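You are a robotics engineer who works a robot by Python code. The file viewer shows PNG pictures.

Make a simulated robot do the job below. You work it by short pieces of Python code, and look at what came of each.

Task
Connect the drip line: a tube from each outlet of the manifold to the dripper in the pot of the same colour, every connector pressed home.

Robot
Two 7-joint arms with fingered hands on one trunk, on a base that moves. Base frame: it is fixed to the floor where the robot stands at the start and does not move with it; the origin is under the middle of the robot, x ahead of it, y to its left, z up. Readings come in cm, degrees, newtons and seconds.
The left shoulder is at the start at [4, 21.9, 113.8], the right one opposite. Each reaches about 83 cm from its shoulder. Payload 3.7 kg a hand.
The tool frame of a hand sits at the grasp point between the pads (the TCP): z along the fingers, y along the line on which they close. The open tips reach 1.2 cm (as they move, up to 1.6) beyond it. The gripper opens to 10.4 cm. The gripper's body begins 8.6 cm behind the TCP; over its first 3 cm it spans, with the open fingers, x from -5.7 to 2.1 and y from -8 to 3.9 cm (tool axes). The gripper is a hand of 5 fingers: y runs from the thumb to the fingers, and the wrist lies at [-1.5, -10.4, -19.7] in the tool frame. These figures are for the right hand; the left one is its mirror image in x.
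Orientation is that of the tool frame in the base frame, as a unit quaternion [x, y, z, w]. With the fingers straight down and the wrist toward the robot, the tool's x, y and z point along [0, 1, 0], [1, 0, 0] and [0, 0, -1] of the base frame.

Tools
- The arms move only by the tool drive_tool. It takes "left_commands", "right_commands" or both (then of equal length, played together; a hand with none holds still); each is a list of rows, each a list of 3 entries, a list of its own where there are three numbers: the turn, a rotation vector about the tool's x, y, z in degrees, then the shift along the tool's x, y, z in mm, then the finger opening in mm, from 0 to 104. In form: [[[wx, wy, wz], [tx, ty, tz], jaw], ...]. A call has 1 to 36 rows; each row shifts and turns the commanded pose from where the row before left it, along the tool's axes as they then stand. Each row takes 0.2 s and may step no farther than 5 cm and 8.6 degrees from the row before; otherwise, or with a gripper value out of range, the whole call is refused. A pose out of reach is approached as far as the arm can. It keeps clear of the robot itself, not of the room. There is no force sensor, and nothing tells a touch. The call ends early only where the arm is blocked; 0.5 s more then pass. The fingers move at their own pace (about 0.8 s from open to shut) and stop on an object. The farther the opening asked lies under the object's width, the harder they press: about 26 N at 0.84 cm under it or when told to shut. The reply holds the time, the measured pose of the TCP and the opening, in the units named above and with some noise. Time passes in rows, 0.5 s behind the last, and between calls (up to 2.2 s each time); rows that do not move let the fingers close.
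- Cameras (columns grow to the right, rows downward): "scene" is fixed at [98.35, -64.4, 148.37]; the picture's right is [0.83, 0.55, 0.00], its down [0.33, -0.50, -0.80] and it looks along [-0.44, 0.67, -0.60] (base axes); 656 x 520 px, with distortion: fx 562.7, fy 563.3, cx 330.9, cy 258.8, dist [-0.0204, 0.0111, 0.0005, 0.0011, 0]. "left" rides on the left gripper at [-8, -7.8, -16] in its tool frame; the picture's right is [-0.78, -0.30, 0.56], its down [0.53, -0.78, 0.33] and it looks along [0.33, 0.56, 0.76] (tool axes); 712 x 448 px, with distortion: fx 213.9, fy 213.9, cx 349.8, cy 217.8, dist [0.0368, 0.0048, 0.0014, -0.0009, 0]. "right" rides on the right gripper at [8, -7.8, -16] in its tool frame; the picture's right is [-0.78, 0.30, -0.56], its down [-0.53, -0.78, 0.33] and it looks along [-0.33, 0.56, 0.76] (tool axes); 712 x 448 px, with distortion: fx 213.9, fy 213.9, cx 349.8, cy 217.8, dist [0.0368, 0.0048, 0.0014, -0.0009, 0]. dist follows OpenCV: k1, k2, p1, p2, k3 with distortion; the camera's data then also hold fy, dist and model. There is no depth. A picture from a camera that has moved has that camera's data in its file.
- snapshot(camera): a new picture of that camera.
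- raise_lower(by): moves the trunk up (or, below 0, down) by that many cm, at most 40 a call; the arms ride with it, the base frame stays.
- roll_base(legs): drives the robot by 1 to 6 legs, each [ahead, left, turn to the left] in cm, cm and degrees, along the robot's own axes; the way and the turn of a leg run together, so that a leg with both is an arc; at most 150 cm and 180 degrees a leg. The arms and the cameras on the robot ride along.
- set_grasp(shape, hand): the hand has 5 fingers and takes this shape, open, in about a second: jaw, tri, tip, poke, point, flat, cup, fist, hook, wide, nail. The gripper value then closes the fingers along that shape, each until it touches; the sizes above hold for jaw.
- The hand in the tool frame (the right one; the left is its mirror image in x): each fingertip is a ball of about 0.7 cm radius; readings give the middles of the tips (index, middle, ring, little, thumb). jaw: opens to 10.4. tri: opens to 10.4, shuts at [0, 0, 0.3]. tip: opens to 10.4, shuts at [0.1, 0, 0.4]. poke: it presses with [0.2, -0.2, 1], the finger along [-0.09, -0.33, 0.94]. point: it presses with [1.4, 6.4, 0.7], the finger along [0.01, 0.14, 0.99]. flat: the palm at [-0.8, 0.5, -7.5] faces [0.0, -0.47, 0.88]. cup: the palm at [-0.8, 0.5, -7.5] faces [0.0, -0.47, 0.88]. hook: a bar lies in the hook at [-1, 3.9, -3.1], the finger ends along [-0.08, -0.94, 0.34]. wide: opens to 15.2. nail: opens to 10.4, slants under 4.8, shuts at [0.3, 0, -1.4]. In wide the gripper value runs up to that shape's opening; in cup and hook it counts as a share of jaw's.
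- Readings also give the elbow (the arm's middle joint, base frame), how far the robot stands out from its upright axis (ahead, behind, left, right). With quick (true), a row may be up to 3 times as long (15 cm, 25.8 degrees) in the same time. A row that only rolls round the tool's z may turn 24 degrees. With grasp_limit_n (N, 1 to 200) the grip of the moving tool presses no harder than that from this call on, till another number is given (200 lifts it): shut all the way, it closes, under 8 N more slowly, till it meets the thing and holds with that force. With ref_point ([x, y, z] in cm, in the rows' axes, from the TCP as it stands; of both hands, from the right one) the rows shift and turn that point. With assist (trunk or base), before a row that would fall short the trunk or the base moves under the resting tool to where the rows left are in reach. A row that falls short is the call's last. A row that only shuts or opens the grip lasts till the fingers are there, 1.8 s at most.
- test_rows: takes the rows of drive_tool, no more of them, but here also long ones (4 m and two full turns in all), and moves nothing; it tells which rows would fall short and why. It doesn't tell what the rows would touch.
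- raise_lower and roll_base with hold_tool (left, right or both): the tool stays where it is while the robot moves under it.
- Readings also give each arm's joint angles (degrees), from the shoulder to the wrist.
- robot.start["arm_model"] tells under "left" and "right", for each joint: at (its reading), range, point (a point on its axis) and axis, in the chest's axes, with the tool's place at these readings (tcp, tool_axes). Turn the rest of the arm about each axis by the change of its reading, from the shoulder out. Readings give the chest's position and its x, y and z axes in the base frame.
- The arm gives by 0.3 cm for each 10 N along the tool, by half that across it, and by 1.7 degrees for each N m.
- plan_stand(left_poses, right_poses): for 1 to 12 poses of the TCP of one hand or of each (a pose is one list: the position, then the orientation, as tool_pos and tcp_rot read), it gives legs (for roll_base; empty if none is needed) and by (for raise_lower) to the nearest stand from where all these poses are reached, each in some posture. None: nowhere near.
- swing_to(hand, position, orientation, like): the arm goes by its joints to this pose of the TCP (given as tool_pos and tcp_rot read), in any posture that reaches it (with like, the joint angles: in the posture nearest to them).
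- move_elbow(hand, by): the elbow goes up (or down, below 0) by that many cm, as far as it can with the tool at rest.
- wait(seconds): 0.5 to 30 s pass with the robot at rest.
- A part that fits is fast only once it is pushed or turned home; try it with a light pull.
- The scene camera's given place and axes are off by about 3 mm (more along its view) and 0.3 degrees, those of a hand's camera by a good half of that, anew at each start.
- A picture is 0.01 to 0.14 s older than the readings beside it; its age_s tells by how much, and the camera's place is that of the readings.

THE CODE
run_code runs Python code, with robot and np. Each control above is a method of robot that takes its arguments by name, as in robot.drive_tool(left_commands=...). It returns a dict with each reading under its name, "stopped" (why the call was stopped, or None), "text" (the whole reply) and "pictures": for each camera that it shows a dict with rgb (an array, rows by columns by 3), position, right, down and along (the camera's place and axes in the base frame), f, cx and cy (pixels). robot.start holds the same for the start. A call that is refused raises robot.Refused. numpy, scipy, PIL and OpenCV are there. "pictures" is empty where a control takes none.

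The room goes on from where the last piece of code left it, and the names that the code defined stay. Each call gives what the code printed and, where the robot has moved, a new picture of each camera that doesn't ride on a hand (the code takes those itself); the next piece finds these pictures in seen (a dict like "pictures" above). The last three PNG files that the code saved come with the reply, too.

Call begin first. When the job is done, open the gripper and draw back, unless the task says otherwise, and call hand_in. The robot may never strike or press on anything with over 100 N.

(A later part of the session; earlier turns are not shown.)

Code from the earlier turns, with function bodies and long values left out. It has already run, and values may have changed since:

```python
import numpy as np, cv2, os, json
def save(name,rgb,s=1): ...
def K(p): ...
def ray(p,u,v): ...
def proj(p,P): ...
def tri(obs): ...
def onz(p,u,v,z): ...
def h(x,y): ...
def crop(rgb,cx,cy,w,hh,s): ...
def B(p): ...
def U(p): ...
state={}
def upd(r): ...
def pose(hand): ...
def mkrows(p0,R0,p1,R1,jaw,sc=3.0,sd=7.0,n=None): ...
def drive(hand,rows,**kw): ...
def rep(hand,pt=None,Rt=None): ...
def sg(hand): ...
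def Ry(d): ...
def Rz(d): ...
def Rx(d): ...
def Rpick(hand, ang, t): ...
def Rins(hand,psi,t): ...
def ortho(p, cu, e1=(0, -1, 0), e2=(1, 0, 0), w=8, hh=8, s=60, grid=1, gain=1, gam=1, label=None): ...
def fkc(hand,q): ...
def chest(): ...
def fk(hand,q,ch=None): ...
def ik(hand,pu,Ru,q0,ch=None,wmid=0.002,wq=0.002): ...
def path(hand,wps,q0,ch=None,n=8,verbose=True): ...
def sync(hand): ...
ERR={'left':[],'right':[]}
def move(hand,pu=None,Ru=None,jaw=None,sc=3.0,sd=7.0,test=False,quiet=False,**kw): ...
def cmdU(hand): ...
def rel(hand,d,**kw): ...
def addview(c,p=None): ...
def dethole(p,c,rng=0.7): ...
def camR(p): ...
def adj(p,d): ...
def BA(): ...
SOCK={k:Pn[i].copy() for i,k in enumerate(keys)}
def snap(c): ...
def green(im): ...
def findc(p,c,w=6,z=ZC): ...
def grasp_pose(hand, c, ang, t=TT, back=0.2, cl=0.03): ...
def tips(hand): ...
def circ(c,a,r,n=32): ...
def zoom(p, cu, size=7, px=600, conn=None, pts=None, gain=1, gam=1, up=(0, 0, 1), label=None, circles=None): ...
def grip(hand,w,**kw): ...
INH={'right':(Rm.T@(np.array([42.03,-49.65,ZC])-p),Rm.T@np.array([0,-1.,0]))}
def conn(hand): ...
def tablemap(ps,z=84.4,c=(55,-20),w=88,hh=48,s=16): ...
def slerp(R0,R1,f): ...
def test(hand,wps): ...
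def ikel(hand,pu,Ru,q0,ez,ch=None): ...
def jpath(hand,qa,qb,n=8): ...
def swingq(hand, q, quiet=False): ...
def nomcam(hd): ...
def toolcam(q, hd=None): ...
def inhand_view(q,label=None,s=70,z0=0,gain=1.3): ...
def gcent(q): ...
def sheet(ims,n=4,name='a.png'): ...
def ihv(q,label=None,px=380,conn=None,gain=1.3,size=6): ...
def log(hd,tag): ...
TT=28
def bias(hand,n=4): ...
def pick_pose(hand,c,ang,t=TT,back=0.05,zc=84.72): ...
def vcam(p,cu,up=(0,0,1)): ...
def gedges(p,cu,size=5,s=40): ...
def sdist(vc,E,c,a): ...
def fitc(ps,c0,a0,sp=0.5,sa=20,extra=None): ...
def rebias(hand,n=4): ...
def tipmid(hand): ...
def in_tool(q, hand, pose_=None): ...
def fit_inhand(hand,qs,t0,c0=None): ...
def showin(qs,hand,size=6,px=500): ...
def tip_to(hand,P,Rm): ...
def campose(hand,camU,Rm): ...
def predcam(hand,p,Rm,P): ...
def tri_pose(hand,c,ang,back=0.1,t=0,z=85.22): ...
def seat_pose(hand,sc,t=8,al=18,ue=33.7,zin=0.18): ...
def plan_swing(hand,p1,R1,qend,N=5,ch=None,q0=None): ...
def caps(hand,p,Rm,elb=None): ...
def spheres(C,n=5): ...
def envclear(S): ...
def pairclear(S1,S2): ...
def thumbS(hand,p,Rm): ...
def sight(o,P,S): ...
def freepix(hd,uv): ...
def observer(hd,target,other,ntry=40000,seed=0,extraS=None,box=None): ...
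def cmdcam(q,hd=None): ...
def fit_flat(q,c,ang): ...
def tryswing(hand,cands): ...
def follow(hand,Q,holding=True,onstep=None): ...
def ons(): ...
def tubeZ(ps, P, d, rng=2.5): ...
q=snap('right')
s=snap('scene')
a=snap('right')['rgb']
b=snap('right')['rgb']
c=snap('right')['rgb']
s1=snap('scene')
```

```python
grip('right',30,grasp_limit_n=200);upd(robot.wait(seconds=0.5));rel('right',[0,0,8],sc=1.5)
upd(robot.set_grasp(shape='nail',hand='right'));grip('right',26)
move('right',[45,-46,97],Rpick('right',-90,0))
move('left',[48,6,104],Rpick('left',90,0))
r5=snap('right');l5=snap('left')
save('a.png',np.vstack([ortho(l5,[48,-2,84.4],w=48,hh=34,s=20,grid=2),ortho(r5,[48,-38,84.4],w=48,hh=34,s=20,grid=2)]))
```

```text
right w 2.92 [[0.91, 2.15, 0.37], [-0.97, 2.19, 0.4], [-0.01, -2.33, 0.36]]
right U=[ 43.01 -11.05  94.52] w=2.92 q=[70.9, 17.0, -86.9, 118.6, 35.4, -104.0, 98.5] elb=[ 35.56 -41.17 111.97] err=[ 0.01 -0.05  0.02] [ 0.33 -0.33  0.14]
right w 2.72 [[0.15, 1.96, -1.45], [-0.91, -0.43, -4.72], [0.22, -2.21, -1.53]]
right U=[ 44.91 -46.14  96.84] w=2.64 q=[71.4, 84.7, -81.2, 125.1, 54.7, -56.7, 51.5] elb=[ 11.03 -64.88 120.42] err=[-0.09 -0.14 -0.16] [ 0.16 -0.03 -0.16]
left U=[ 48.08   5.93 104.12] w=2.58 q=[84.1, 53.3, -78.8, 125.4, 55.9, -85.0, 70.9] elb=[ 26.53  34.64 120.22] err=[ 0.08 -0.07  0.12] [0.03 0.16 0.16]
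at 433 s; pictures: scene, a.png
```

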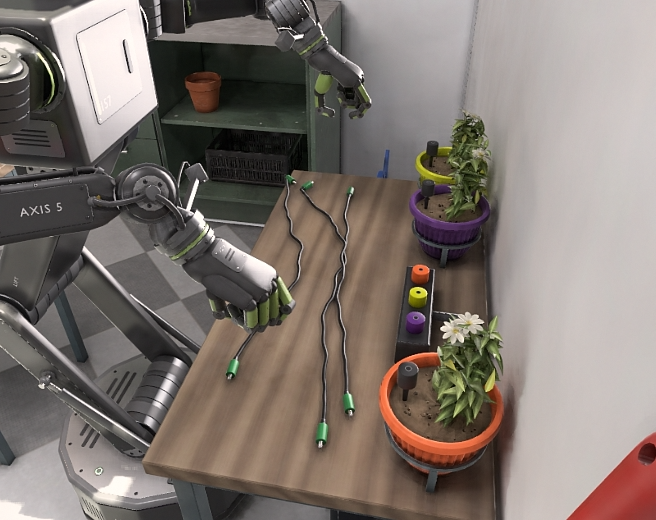

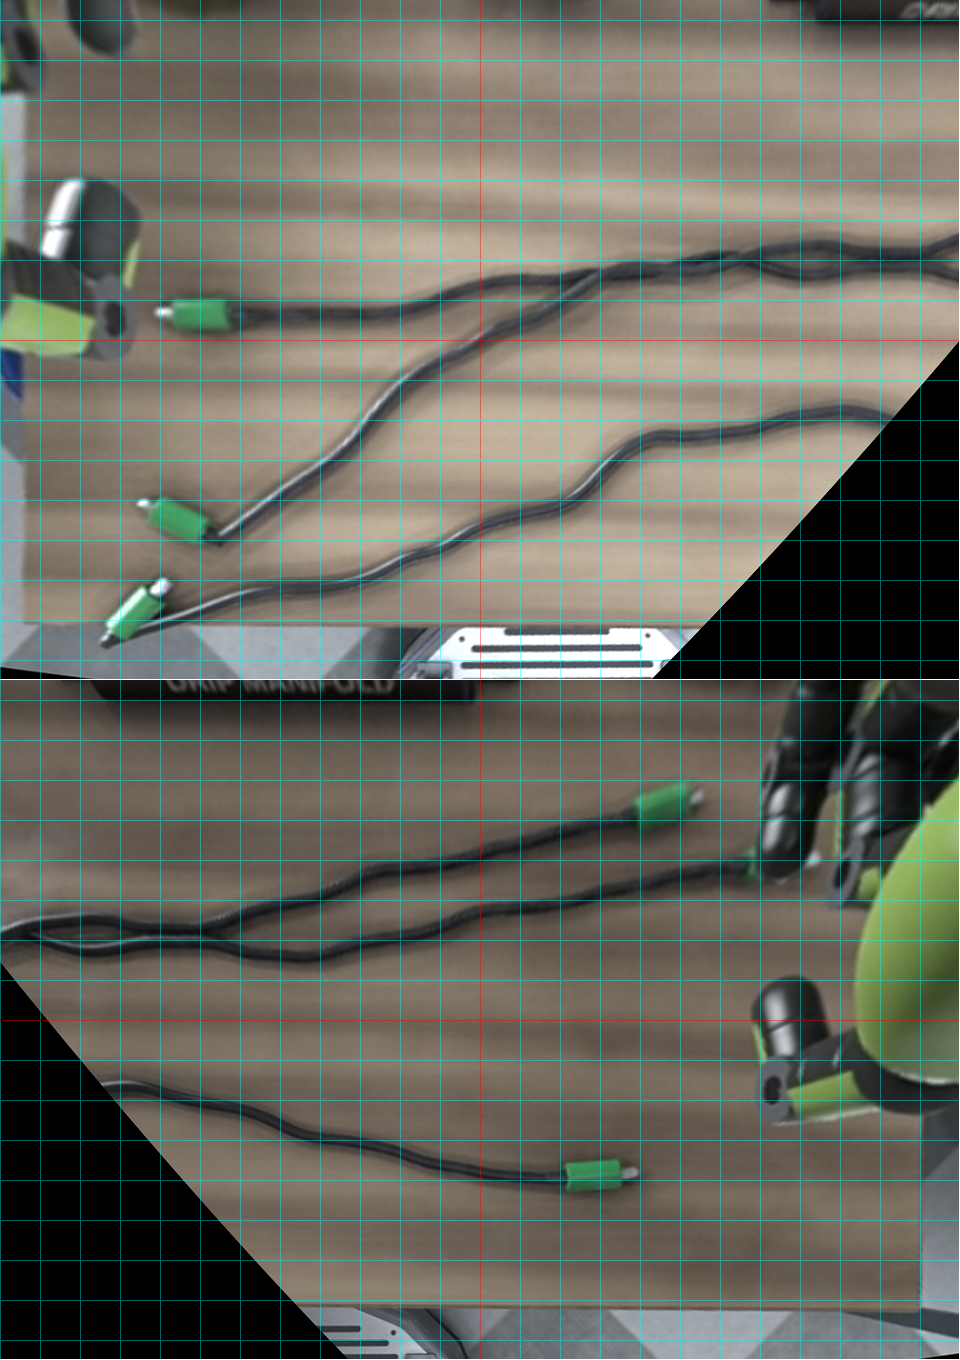

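```python
def nail_pick(hand,c,ang,t=TT,back=0.0,appr=(0,0),openw=24,hover=2.0,zc=84.70):
    p,Rm=pick_pose(hand,c,ang,t,back,zc)
    move(hand,p+[appr[0],appr[1],7],Rm,jaw=openw,quiet=True,grasp_limit_n=200)
    move(hand,p+[appr[0],appr[1],hover+1],Rm,sc=2,quiet=True);move(hand,p+[0,0,hover],Rm,sc=1,quiet=True)
    rebias(hand,3)
    q=cmdcam(snap(hand));c2,an2=fit_flat(q,findc(q,c,w=5)[0],ang);print('refined',c2,round(an2,1))
    a=np.array([np.cos(np.radians(an2)),np.sin(np.radians(an2)),0])
    im=zoom(q,c2,size=8,px=380,conn=(c2,a),gain=1.3)
    assert np.linalg.norm(c2[:2]-np.array(c)[:2])<0.8
    p,Rm=pick_pose(hand,c2,ang,t,back,zc)
    move(hand,p+[0,0,0.6],Rm,sc=.8,quiet=True);move(hand,p,Rm,sc=.4)
    return im
def nail_close(hand,lift=(0,0,1.5)):
    log(hand,'open');grip(hand,0,grasp_limit_n=5);upd(robot.wait(seconds=0.7));log(hand,'shut')
    rel(hand,lift,sc=.8,quiet=True);grip(hand,0,grasp_limit_n=200);log(hand,'lift')
ERR['right']=ERR['right'][-1:]
c,an,_,_=findc(r5,[40.2,-43.6]);print(c,an)
ims=[nail_pick('right',c,-88)]
nail_close('right');sheet(ims)
```

```text
[ 40.21 -43.59  84.8 ] 94.4
refined [ 39.84 -43.33  84.73] -86.0
right U=[ 39.97 -44.42  83.65] w=2.43 q=[55.4, 65.2, -97.8, 127.5, 8.0, -82.8, 70.1] elb=[ 18.65 -61.73 113.29] err=[ 0.04 -0.16  0.1 ] [-0.12  0.27  0.27]
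open 438.4 2.43 (array([351.56, 253.6 ]), 407) [[0.25, 1.92, -1.41], [-0.91, -0.43, -4.72], [0.21, -1.98, -1.55]]
right w 1.36 [[0.33, 1.19, -1.29], [-0.91, -0.43, -4.72], [0.2, -1.53, -1.43]]
shut 439.9 1.04 (array([351.54, 252.39]), 362) [[0.35, 1.09, -1.49], [-0.88, -0.48, -5.24], [0.33, -1.38, -1.49]]
right w 0.76 [[0.47, 1.04, -1.31], [-0.9, -0.34, -5.65], [0.13, -1.45, -1.57]]
lift 441.4 0.76 (array([350.71, 252.57]), 347) [[0.47, 1.04, -1.31], [-0.9, -0.34, -5.65], [0.13, -1.45, -1.57]]
at 442 s; pictures: scene, a.png
```

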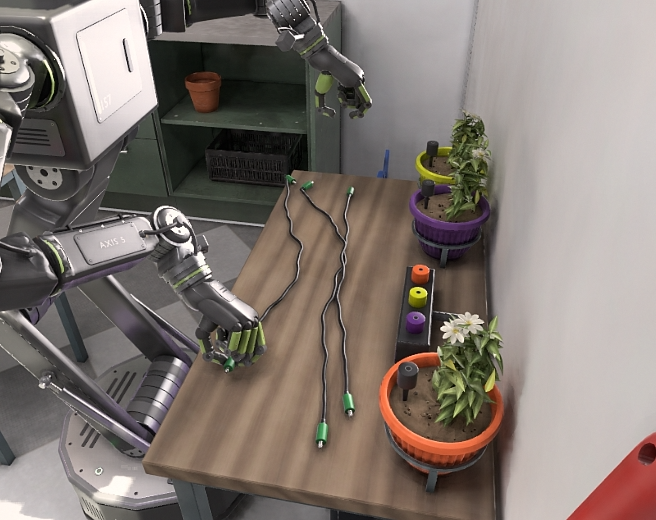

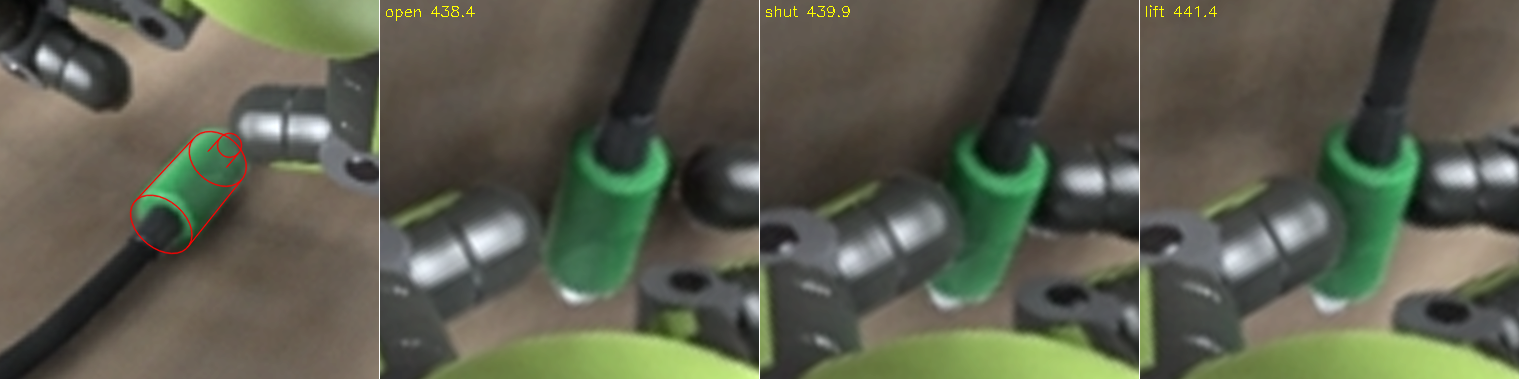

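```python
INH['right']=(np.array([0.25,-0.15,-1.4]),np.array([-np.cos(np.radians(28)),0,np.sin(np.radians(28))]))
Rm=Rins('right',122,53);ph=tip_to('right',SOCK['mo']+[0,0,2.5],Rm)
test('right',[([47,-55,88],Rpick('right',-85,28)),([56,-46,98],Rpick('right',-75,0)),(ph,Rm),(ph-[0,0,4],Rins('right',122,65))])
move('right',[47,-55,88],Rpick('right',-85,28),sc=1.2)
move('right',[56,-46,98],Rpick('right',-75,0),sc=1.2,sd=4)
move('left',[46,14,106],Rpick('left',90,0))
move('right',ph+[-2,-3,2],Rm,sc=1.2,sd=4)
move('right',ph,Rm,sc=1.0,sd=4)
q=snap('right');s=snap('scene');l=snap('left')
qs=[in_tool(x,'right') for x in (q,s,l)]
INH['right']=fit_inhand('right',qs[:2],25)
save('a.png',showin(qs,'right'));save('r.png',q['rgb'],2)
```

```text
15 every row is in reach
right U=[ 46.97 -55.05  88.02] w=0.72 q=[62.5, 77.5, -90.9, 114.6, 21.8, -58.9, 50.3] elb=[ 14.36 -64.2  118.04] err=[-0.03 -0.05  0.02] [-0.04 -0.19  0.3 ]
right U=[ 56.07 -45.92  97.95] w=0.72 q=[81.6, 68.7, -85.8, 97.7, 75.6, -51.3, 18.0] elb=[ 19.86 -62.62 119.51] err=[ 0.07  0.08 -0.05] [-0.14  0.33  0.41]
left U=[ 45.99  13.86 106.21] w=2.58 q=[86.2, 69.8, -76.2, 128.7, 63.7, -78.9, 59.2] elb=[ 18.17  39.23 121.75] err=[-0.01 -0.14  0.21] [-0.1  -0.06 -0.41]
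right U=[ 63.63 -23.78  96.1 ] w=0.75 q=[71.8, 30.7, -72.1, 51.6, 117.3, -59.1, -14.6] elb=[ 33.42 -48.17 113.74] err=[-0.04  0.08 -0.12] [-0.11 -0.07  0.42]
right U=[ 65.53 -20.62  93.98] w=0.75 q=[71.5, 22.2, -71.2, 40.3, 116.9, -59.3, -18.9] elb=[ 35.1  -43.8  112.82] err=[-0.14  0.24 -0.24] [-0.11 -0.07  0.42]
in hand c [ 0.04 -0.16 -1.21] a [-0.97  0.09  0.24] t=14.0 pinch offset along a -0.21
at 456 s; pictures: scene, a.png, r.png
```

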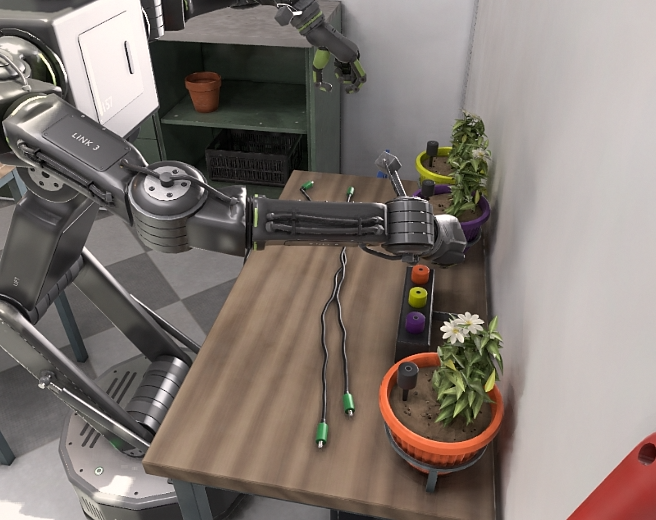

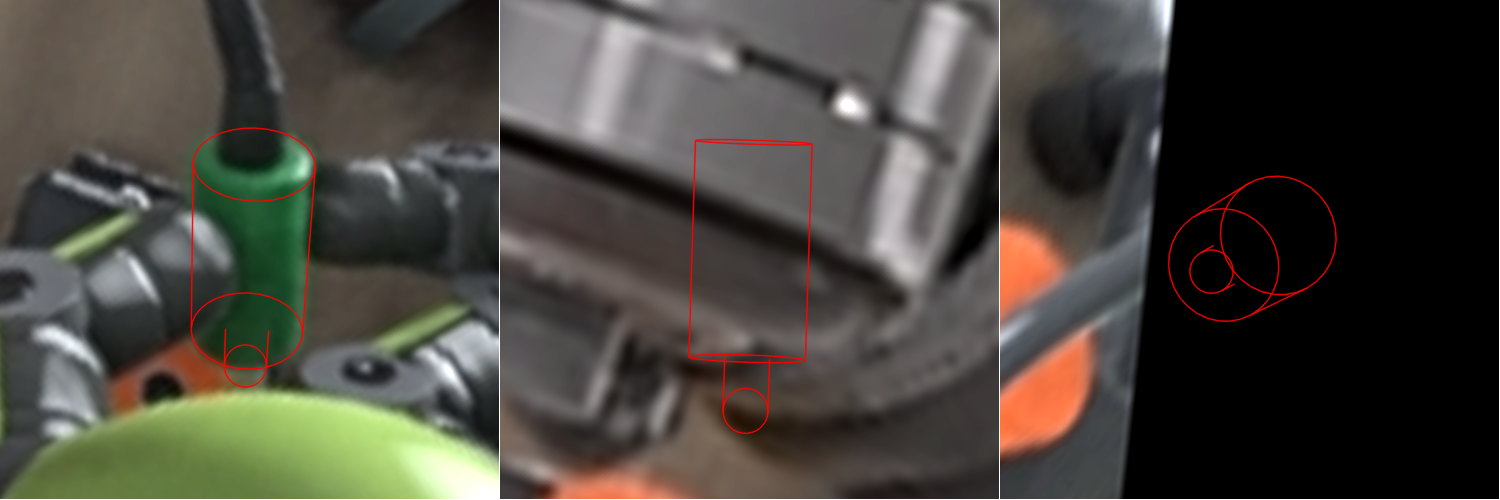

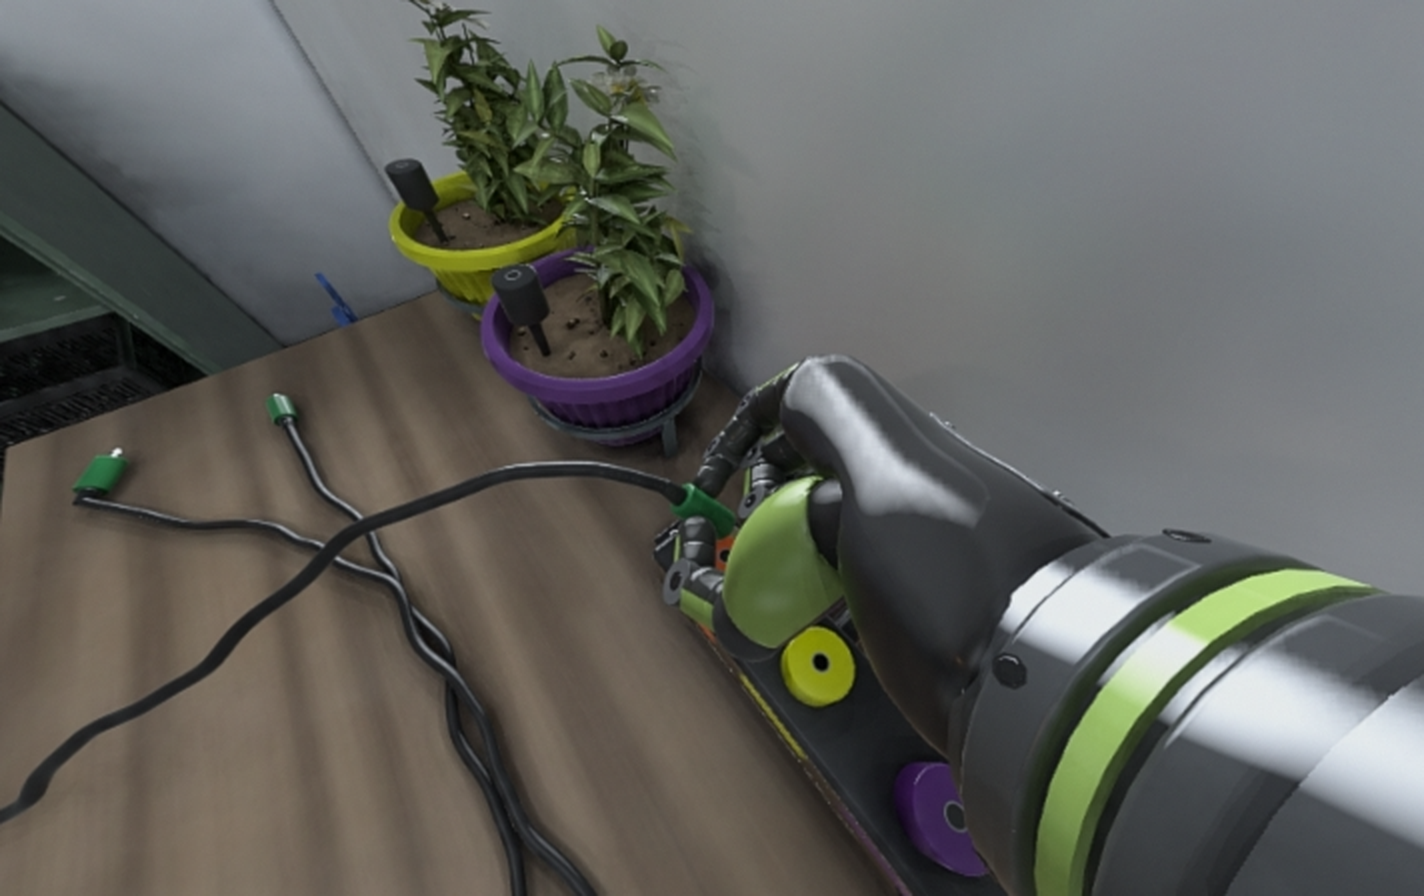

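```python
Rl_=Rpick('left',65,0)@Rx(-25);pl=campose('left',[38,-5,108],Rl_);print(pl,predcam('left',pl,Rl_,SOCK['mo']+[0,0,3]))
S=spheres(caps('left',pl,Rl_));print(envclear(S),pairclear(S,spheres(caps('right',*cmdU('right'),U(state['right_elbow'])))))
move('left',pl,Rl_)
q=snap('right');l=snap('left')
qs=[in_tool(x,'right') for x in (q,l)]
INH['right']=fit_inhand('right',qs,14)
save('a.png',showin(qs,'right',size=8,px=700));save('l.png',l['rgb'],2)
```

```text
[53.92 -3.59 96.8 ] [419.71 140.44]
6.192363620480004 14.840326595083505
left U=[53.83 -3.86 97.2 ] w=2.58 q=[66.2, 47.3, -84.5, 119.5, 14.5, -51.2, 69.0] elb=[ 27.    32.04 112.87] err=[-0.09 -0.27  0.4 ] [-0.16  0.15  0.29]
in hand c [ 0.04 -0.05 -0.96] a [-0.98  0.1   0.17] t=9.9 pinch offset along a -0.40
at 461 s; pictures: scene, a.png, l.png
```

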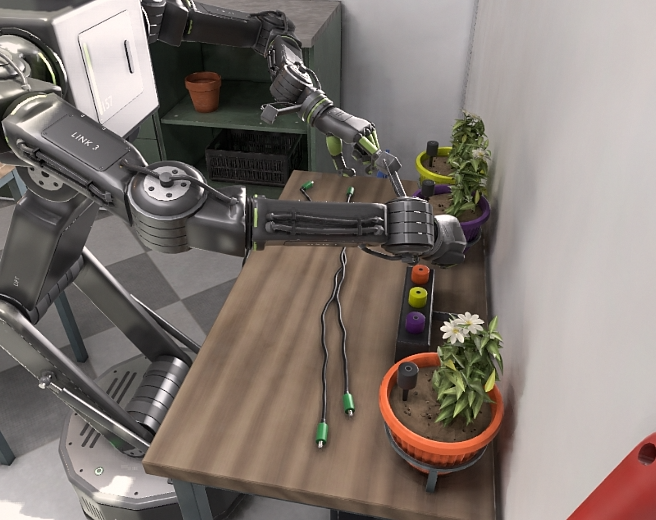

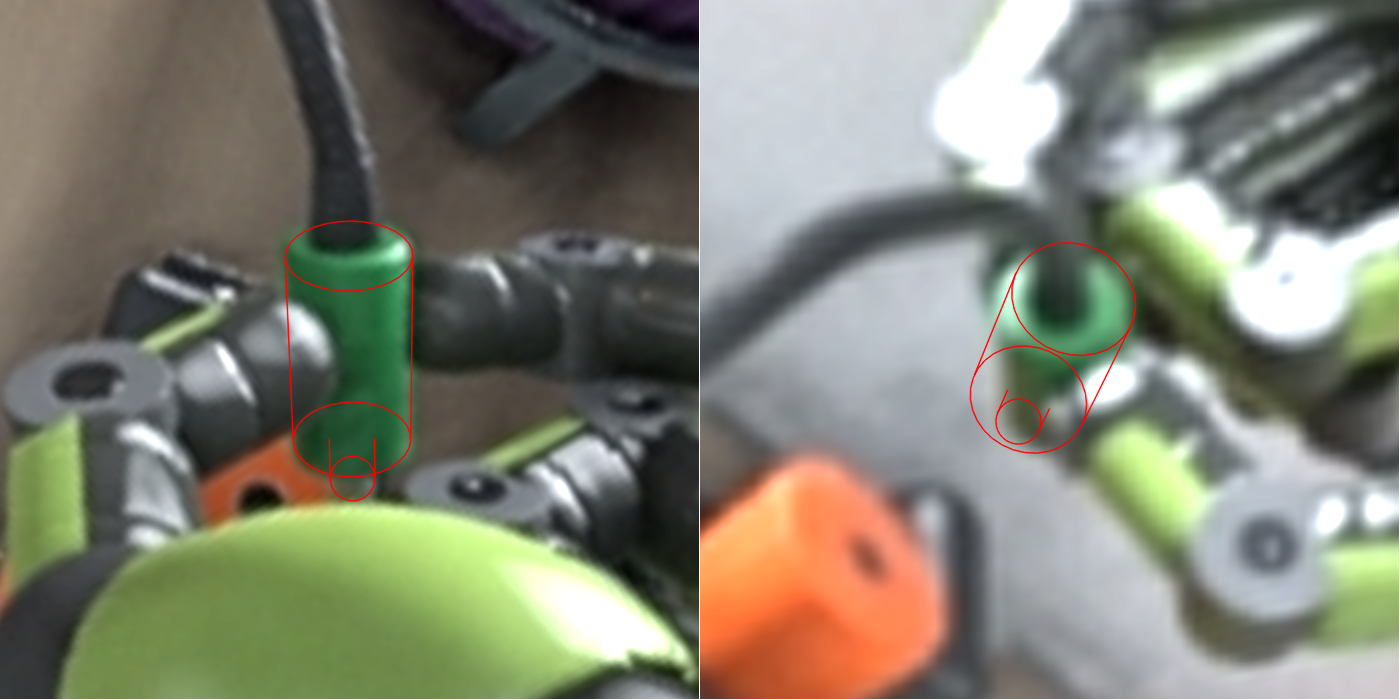

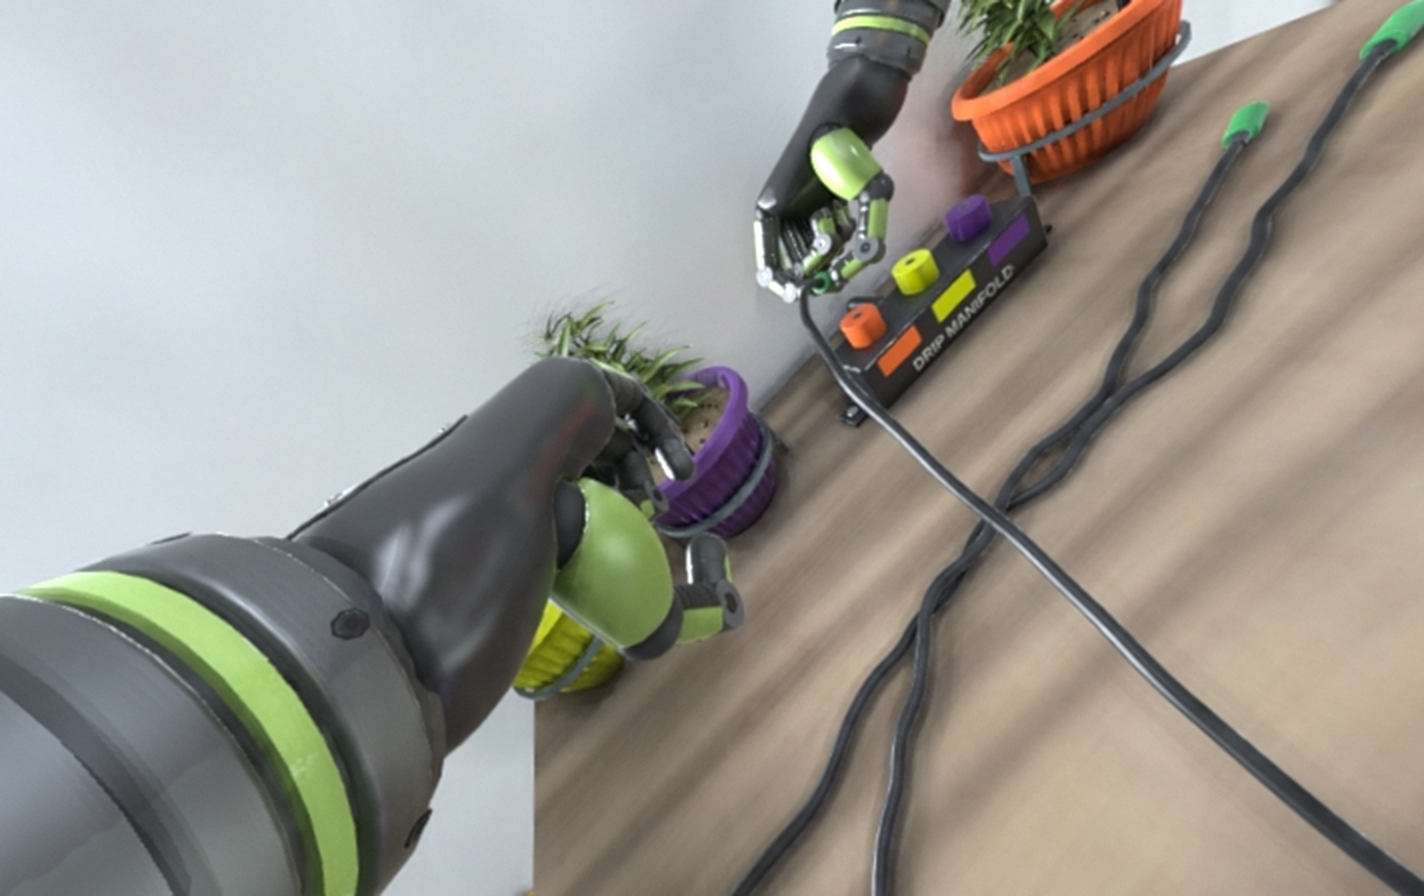

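```python
move('left',[48,0,103],Rpick('left',95,0))
l=snap('left');q=snap('right')
save('l.png',l['rgb'],2)
save('a.png',np.hstack([ortho(x,[48,-10,84.4],w=40,hh=44,s=18,grid=2) for x in (l,q)]))
```

```text
left U=[ 47.84  -0.35 103.42] w=2.58 q=[81.1, 39.1, -76.5, 123.3, 51.1, -96.9, 81.7] elb=[ 31.69  28.68 118.12] err=[-0.16 -0.35  0.42] [ 0.19  0.13 -0.42]
at 465 s; pictures: scene, l.png, a.png
```

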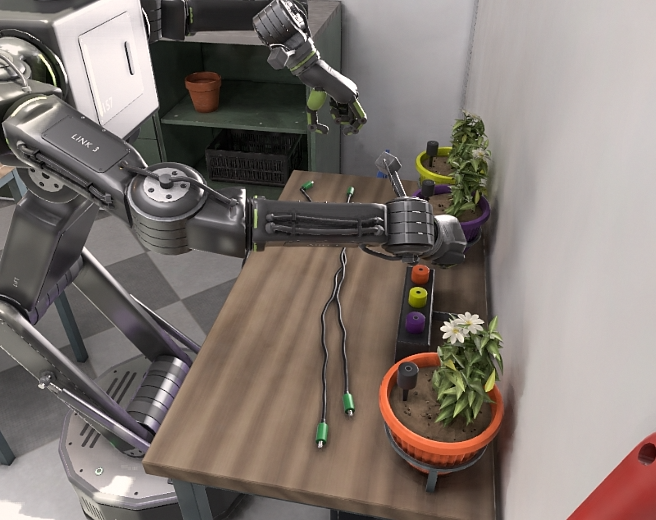

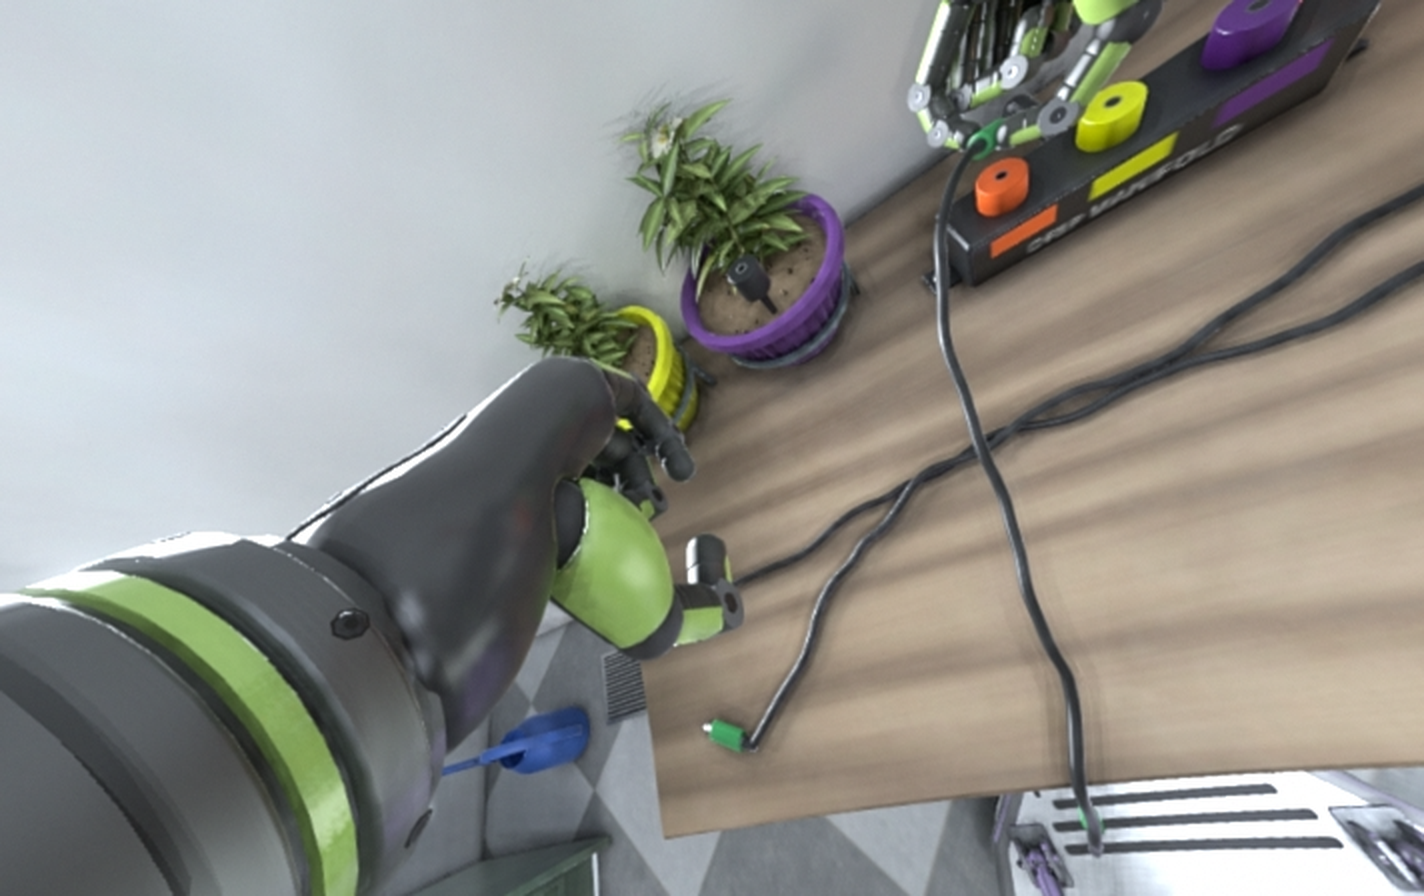

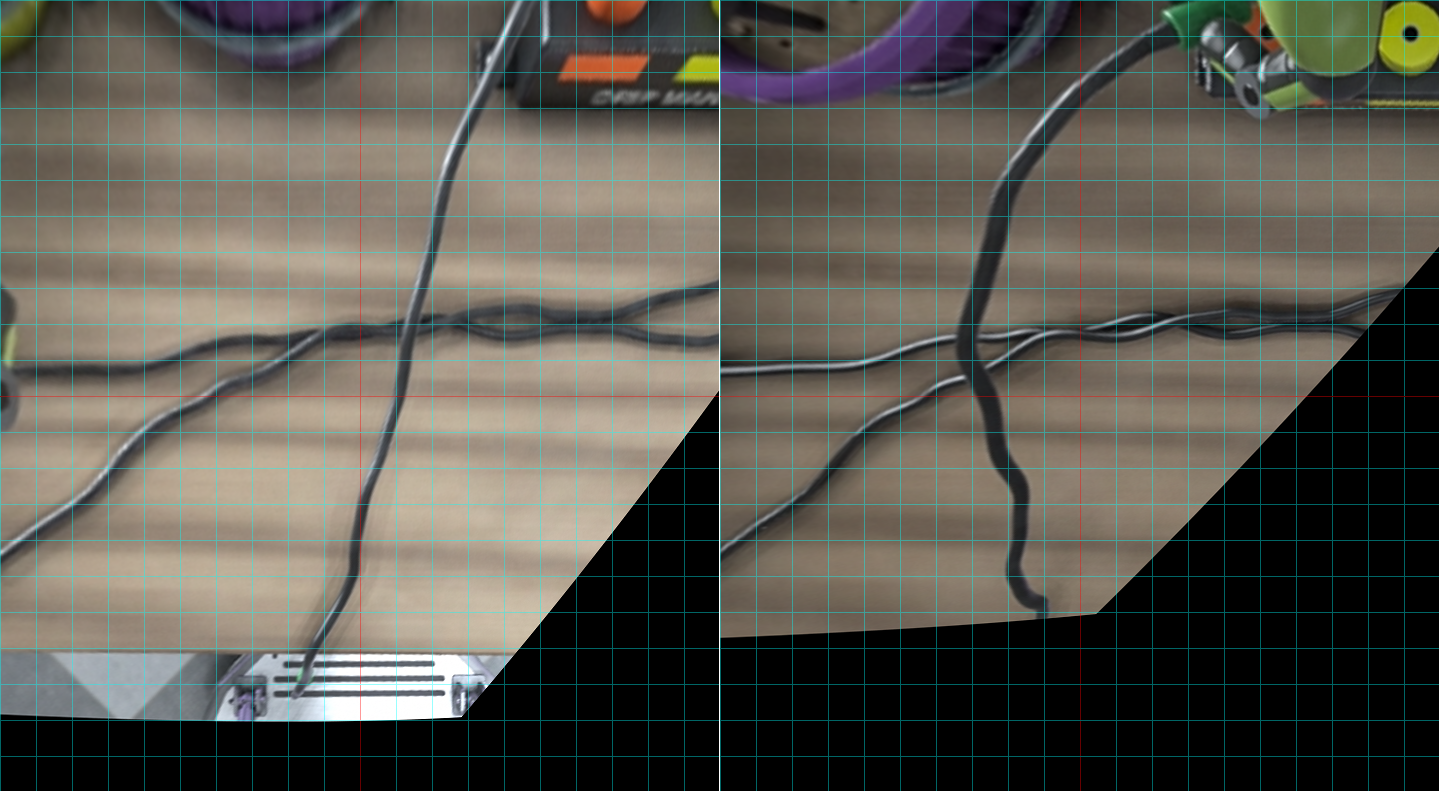

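```python
def tube_tri(p1,p2,uv1,pts2):
    # point of the tube on ray uv1 of p1 that meets the polyline pts2 of p2
    best=None;pts2=np.array(pts2,float)
    for i in range(len(pts2)-1):
        for f in np.linspace(0,1,20):
            X,e=tri([(p1,*uv1),(p2,*(pts2[i]*(1-f)+pts2[i+1]*f))])
            if best is None or e[0]<best[1]: best=(U(X),e[0])
    return best
def from_map(p,x,y,c=(48,-10),w=40,hh=44,s=18): return proj(p,B([c[0]+hh/2-y/s,c[1]+w/2-x/s,84.4]))
P2=[from_map(q,x-720,y) for x,y in [(1130,45),(1075,92),(1030,147),(1003,192),(990,250),(975,300),(967,350),(988,400),(998,450),(1020,490),(1020,540),(1015,575)]]
for x,y in [(462,130),(445,180),(432,255),(412,310),(402,385),(383,450),(364,500)]:
    print(tube_tri(l,q,from_map(l,x,y),P2))
```

```text
(array([ 55.89, -13.57,  95.39]), 0.0)
(array([ 54.28, -13.  ,  94.86]), 0.01)
(array([ 51.88, -12.67,  93.64]), 0.0)
(array([ 50.  , -11.99,  92.51]), 0.01)
(array([ 47.13, -11.72,  90.97]), 0.02)
(array([ 44.33, -10.92,  89.93]), 0.01)
(array([ 42.04, -10.05,  89.08]), 0.0)
at 465 s; pictures: none, as the robot has not moved
```

```python
upd(robot.set_grasp(shape='tri',hand='left'));grip('left',36)
rebias('left',3)
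Rg=Rpick('left',-10,24);pg=np.array([50,-12.0,92.5])-Rg@[0,-0.1,-0.1]
S=spheres(caps('left',pg,Rg));print(envclear(S),pairclear(S,spheres(caps('right',*cmdU('right'),U(state['right_elbow'])))))
test('left',[(pg-Rg[:,2]*8,Rg),(pg,Rg),(pg+[3,0,7],Rg)])
move('left',pg-Rg[:,2]*8+[0,3,3],Rg,sc=2)
move('left',pg-Rg[:,2]*3,Rg,sc=2)
a=snap('left');b=snap('right')
move('left',pg,Rg,sc=1)
c=snap('left');d=snap('right')
save('a.png',np.hstack([crop(a['rgb'],360,250,160,120,4),crop(c['rgb'],360,250,160,120,4)]));save('r.png',d['rgb'],2)
```

```text
left w 3.31 [[-0.75, 2.53, 0.45], [0.86, 2.54, 0.38], [-0.02, -2.5, 0.29]]
5.817898412802885 11.022245637895114
17 every row is in reach
left U=[ 46.74  -8.48 102.52] w=3.34 q=[83.2, 42.2, -83.2, 114.6, 86.0, -50.8, -36.3] elb=[ 30.23  30.18 119.37] err=[-0.07  0.06 -0.2 ] [-0.1  -0.02  0.13]
left U=[ 48.78 -11.77  94.86] w=3.34 q=[76.0, 34.9, -88.2, 106.0, 77.6, -43.8, -37.4] elb=[ 32.24  26.84 115.81] err=[-0.04  0.13 -0.29] [-0.1  -0.02  0.13]
left U=[ 50.01 -11.91  92.34] w=3.34 q=[73.3, 33.2, -89.0, 101.3, 77.7, -41.6, -41.3] elb=[ 32.12  26.02 114.17] err=[-0.01  0.2  -0.07] [-0.1  -0.02  0.13]
at 475 s; pictures: scene, a.png, r.png
```

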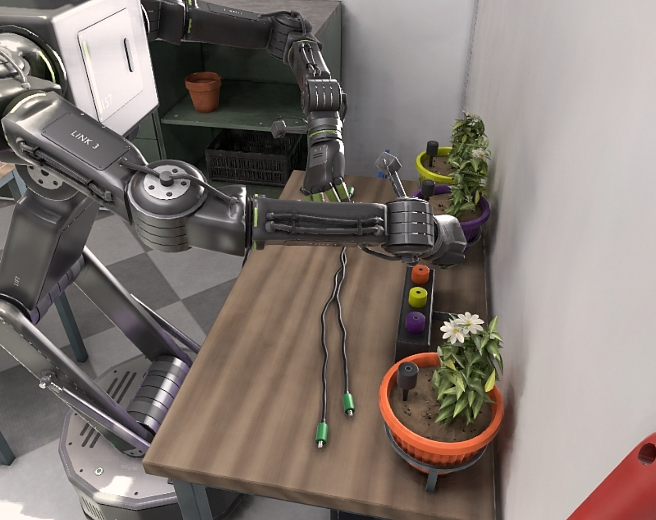

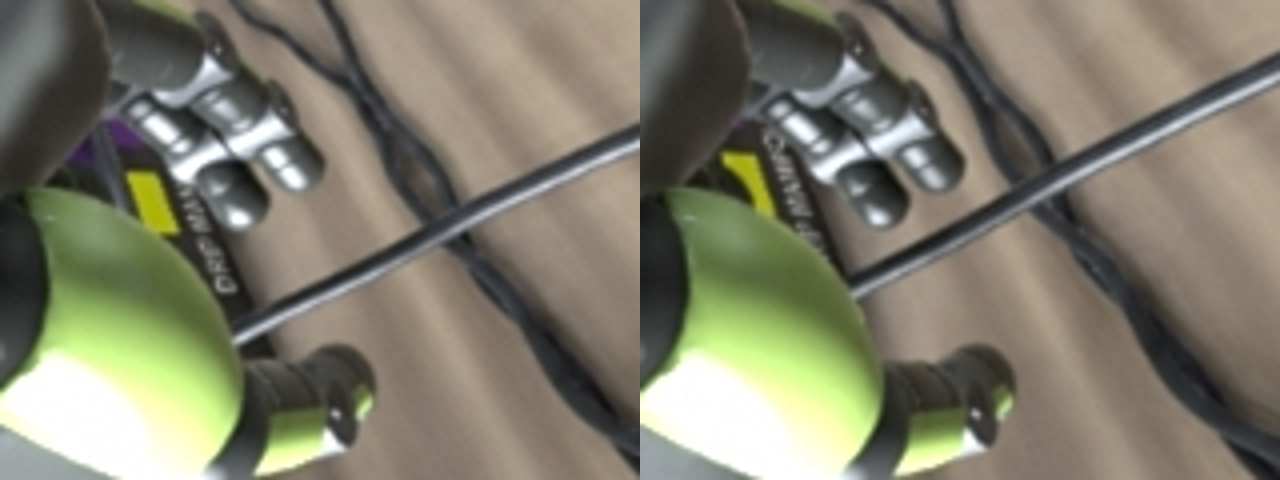

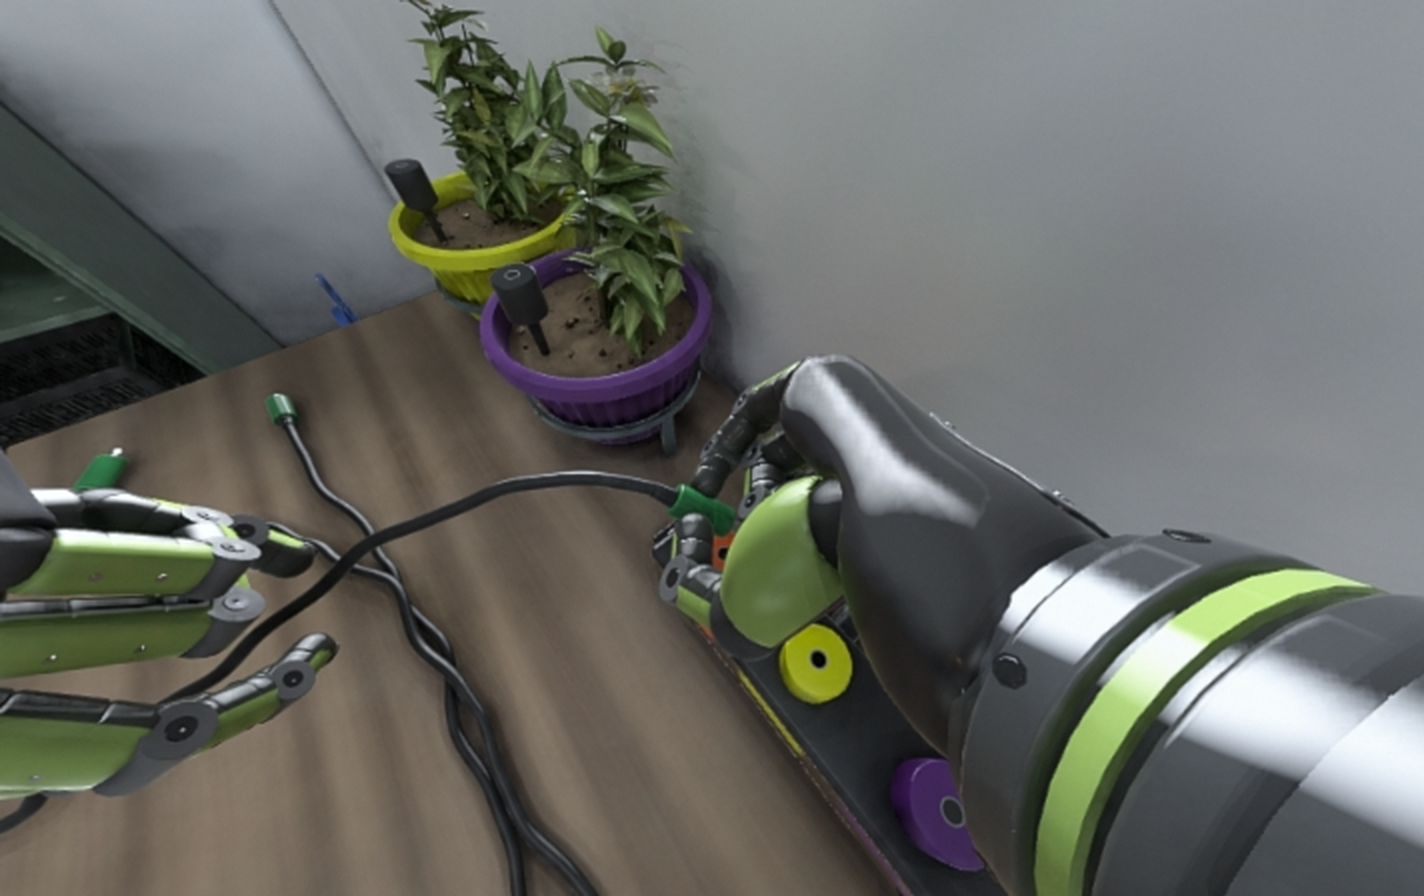

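```python
grip('left',0,grasp_limit_n=12);upd(robot.wait(seconds=0.5))
move('left',[53,-11,99],Rpick('left',-15,12),sc=1.2,sd=4)
move('left',[56,-10,105.5],Rpick('left',-28,-5),sc=1.2,sd=4)
def pinch(hand): p,Rm=cmdU(hand);return p+Rm@INH[hand][0]
def turn(hand,Rn,d=(0,0,0),**kw): return move(hand,pinch(hand)+np.array(d,float)-Rn@INH[hand][0],Rn,**kw)
INH['right']=(np.array([0.2,-0.15,-1.3]),np.array([-1,0,0.05]))
turn('right',Rins('right',122,38),sd=3,sc=.7)
q=snap('right');l=snap('left');s=snap('scene')
qs=[in_tool(x,'right') for x in (q,l,s)]
INH['right']=fit_inhand('right',qs[:1],3)
save('a.png',showin(qs,'right',size=8,px=520));save('l.png',l['rgb'],2);save('r.png',q['rgb'],2)
```

```text
left w 0.01 [[-0.99, 0.22, 0.5], [0.82, 0.51, 0.47], [0.1, -1.41, 0.38]]
left U=[ 53.17 -10.8   98.85] w=0.01 q=[81.0, 27.7, -82.4, 84.6, 104.6, -60.6, -58.7] elb=[ 34.72  23.29 117.54] err=[ 0.17  0.2  -0.15] [-0.09 -0.42  0.3 ]
left U=[ 55.99  -9.96 105.28] w=0.01 q=[89.4, 6.8, -78.7, 40.7, 118.3, -96.2, -78.9] elb=[ 37.46  12.02 122.  ] err=[-0.01  0.04 -0.22] [0.04 0.04 0.18]
right U=[ 65.6  -20.66  94.25] w=0.68 q=[74.2, 7.8, -65.3, 4.3, 127.7, -75.6, -34.8] elb=[ 36.77 -36.13 113.87] err=[ 0.08 -0.04 -0.17] [-1.68 -0.99  0.24]
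in hand c [ 0.18 -0.24 -1.26] a [-1.    0.04  0.06] t=3.4 pinch offset along a -0.17
at 483 s; pictures: scene, a.png, l.png, r.png
```

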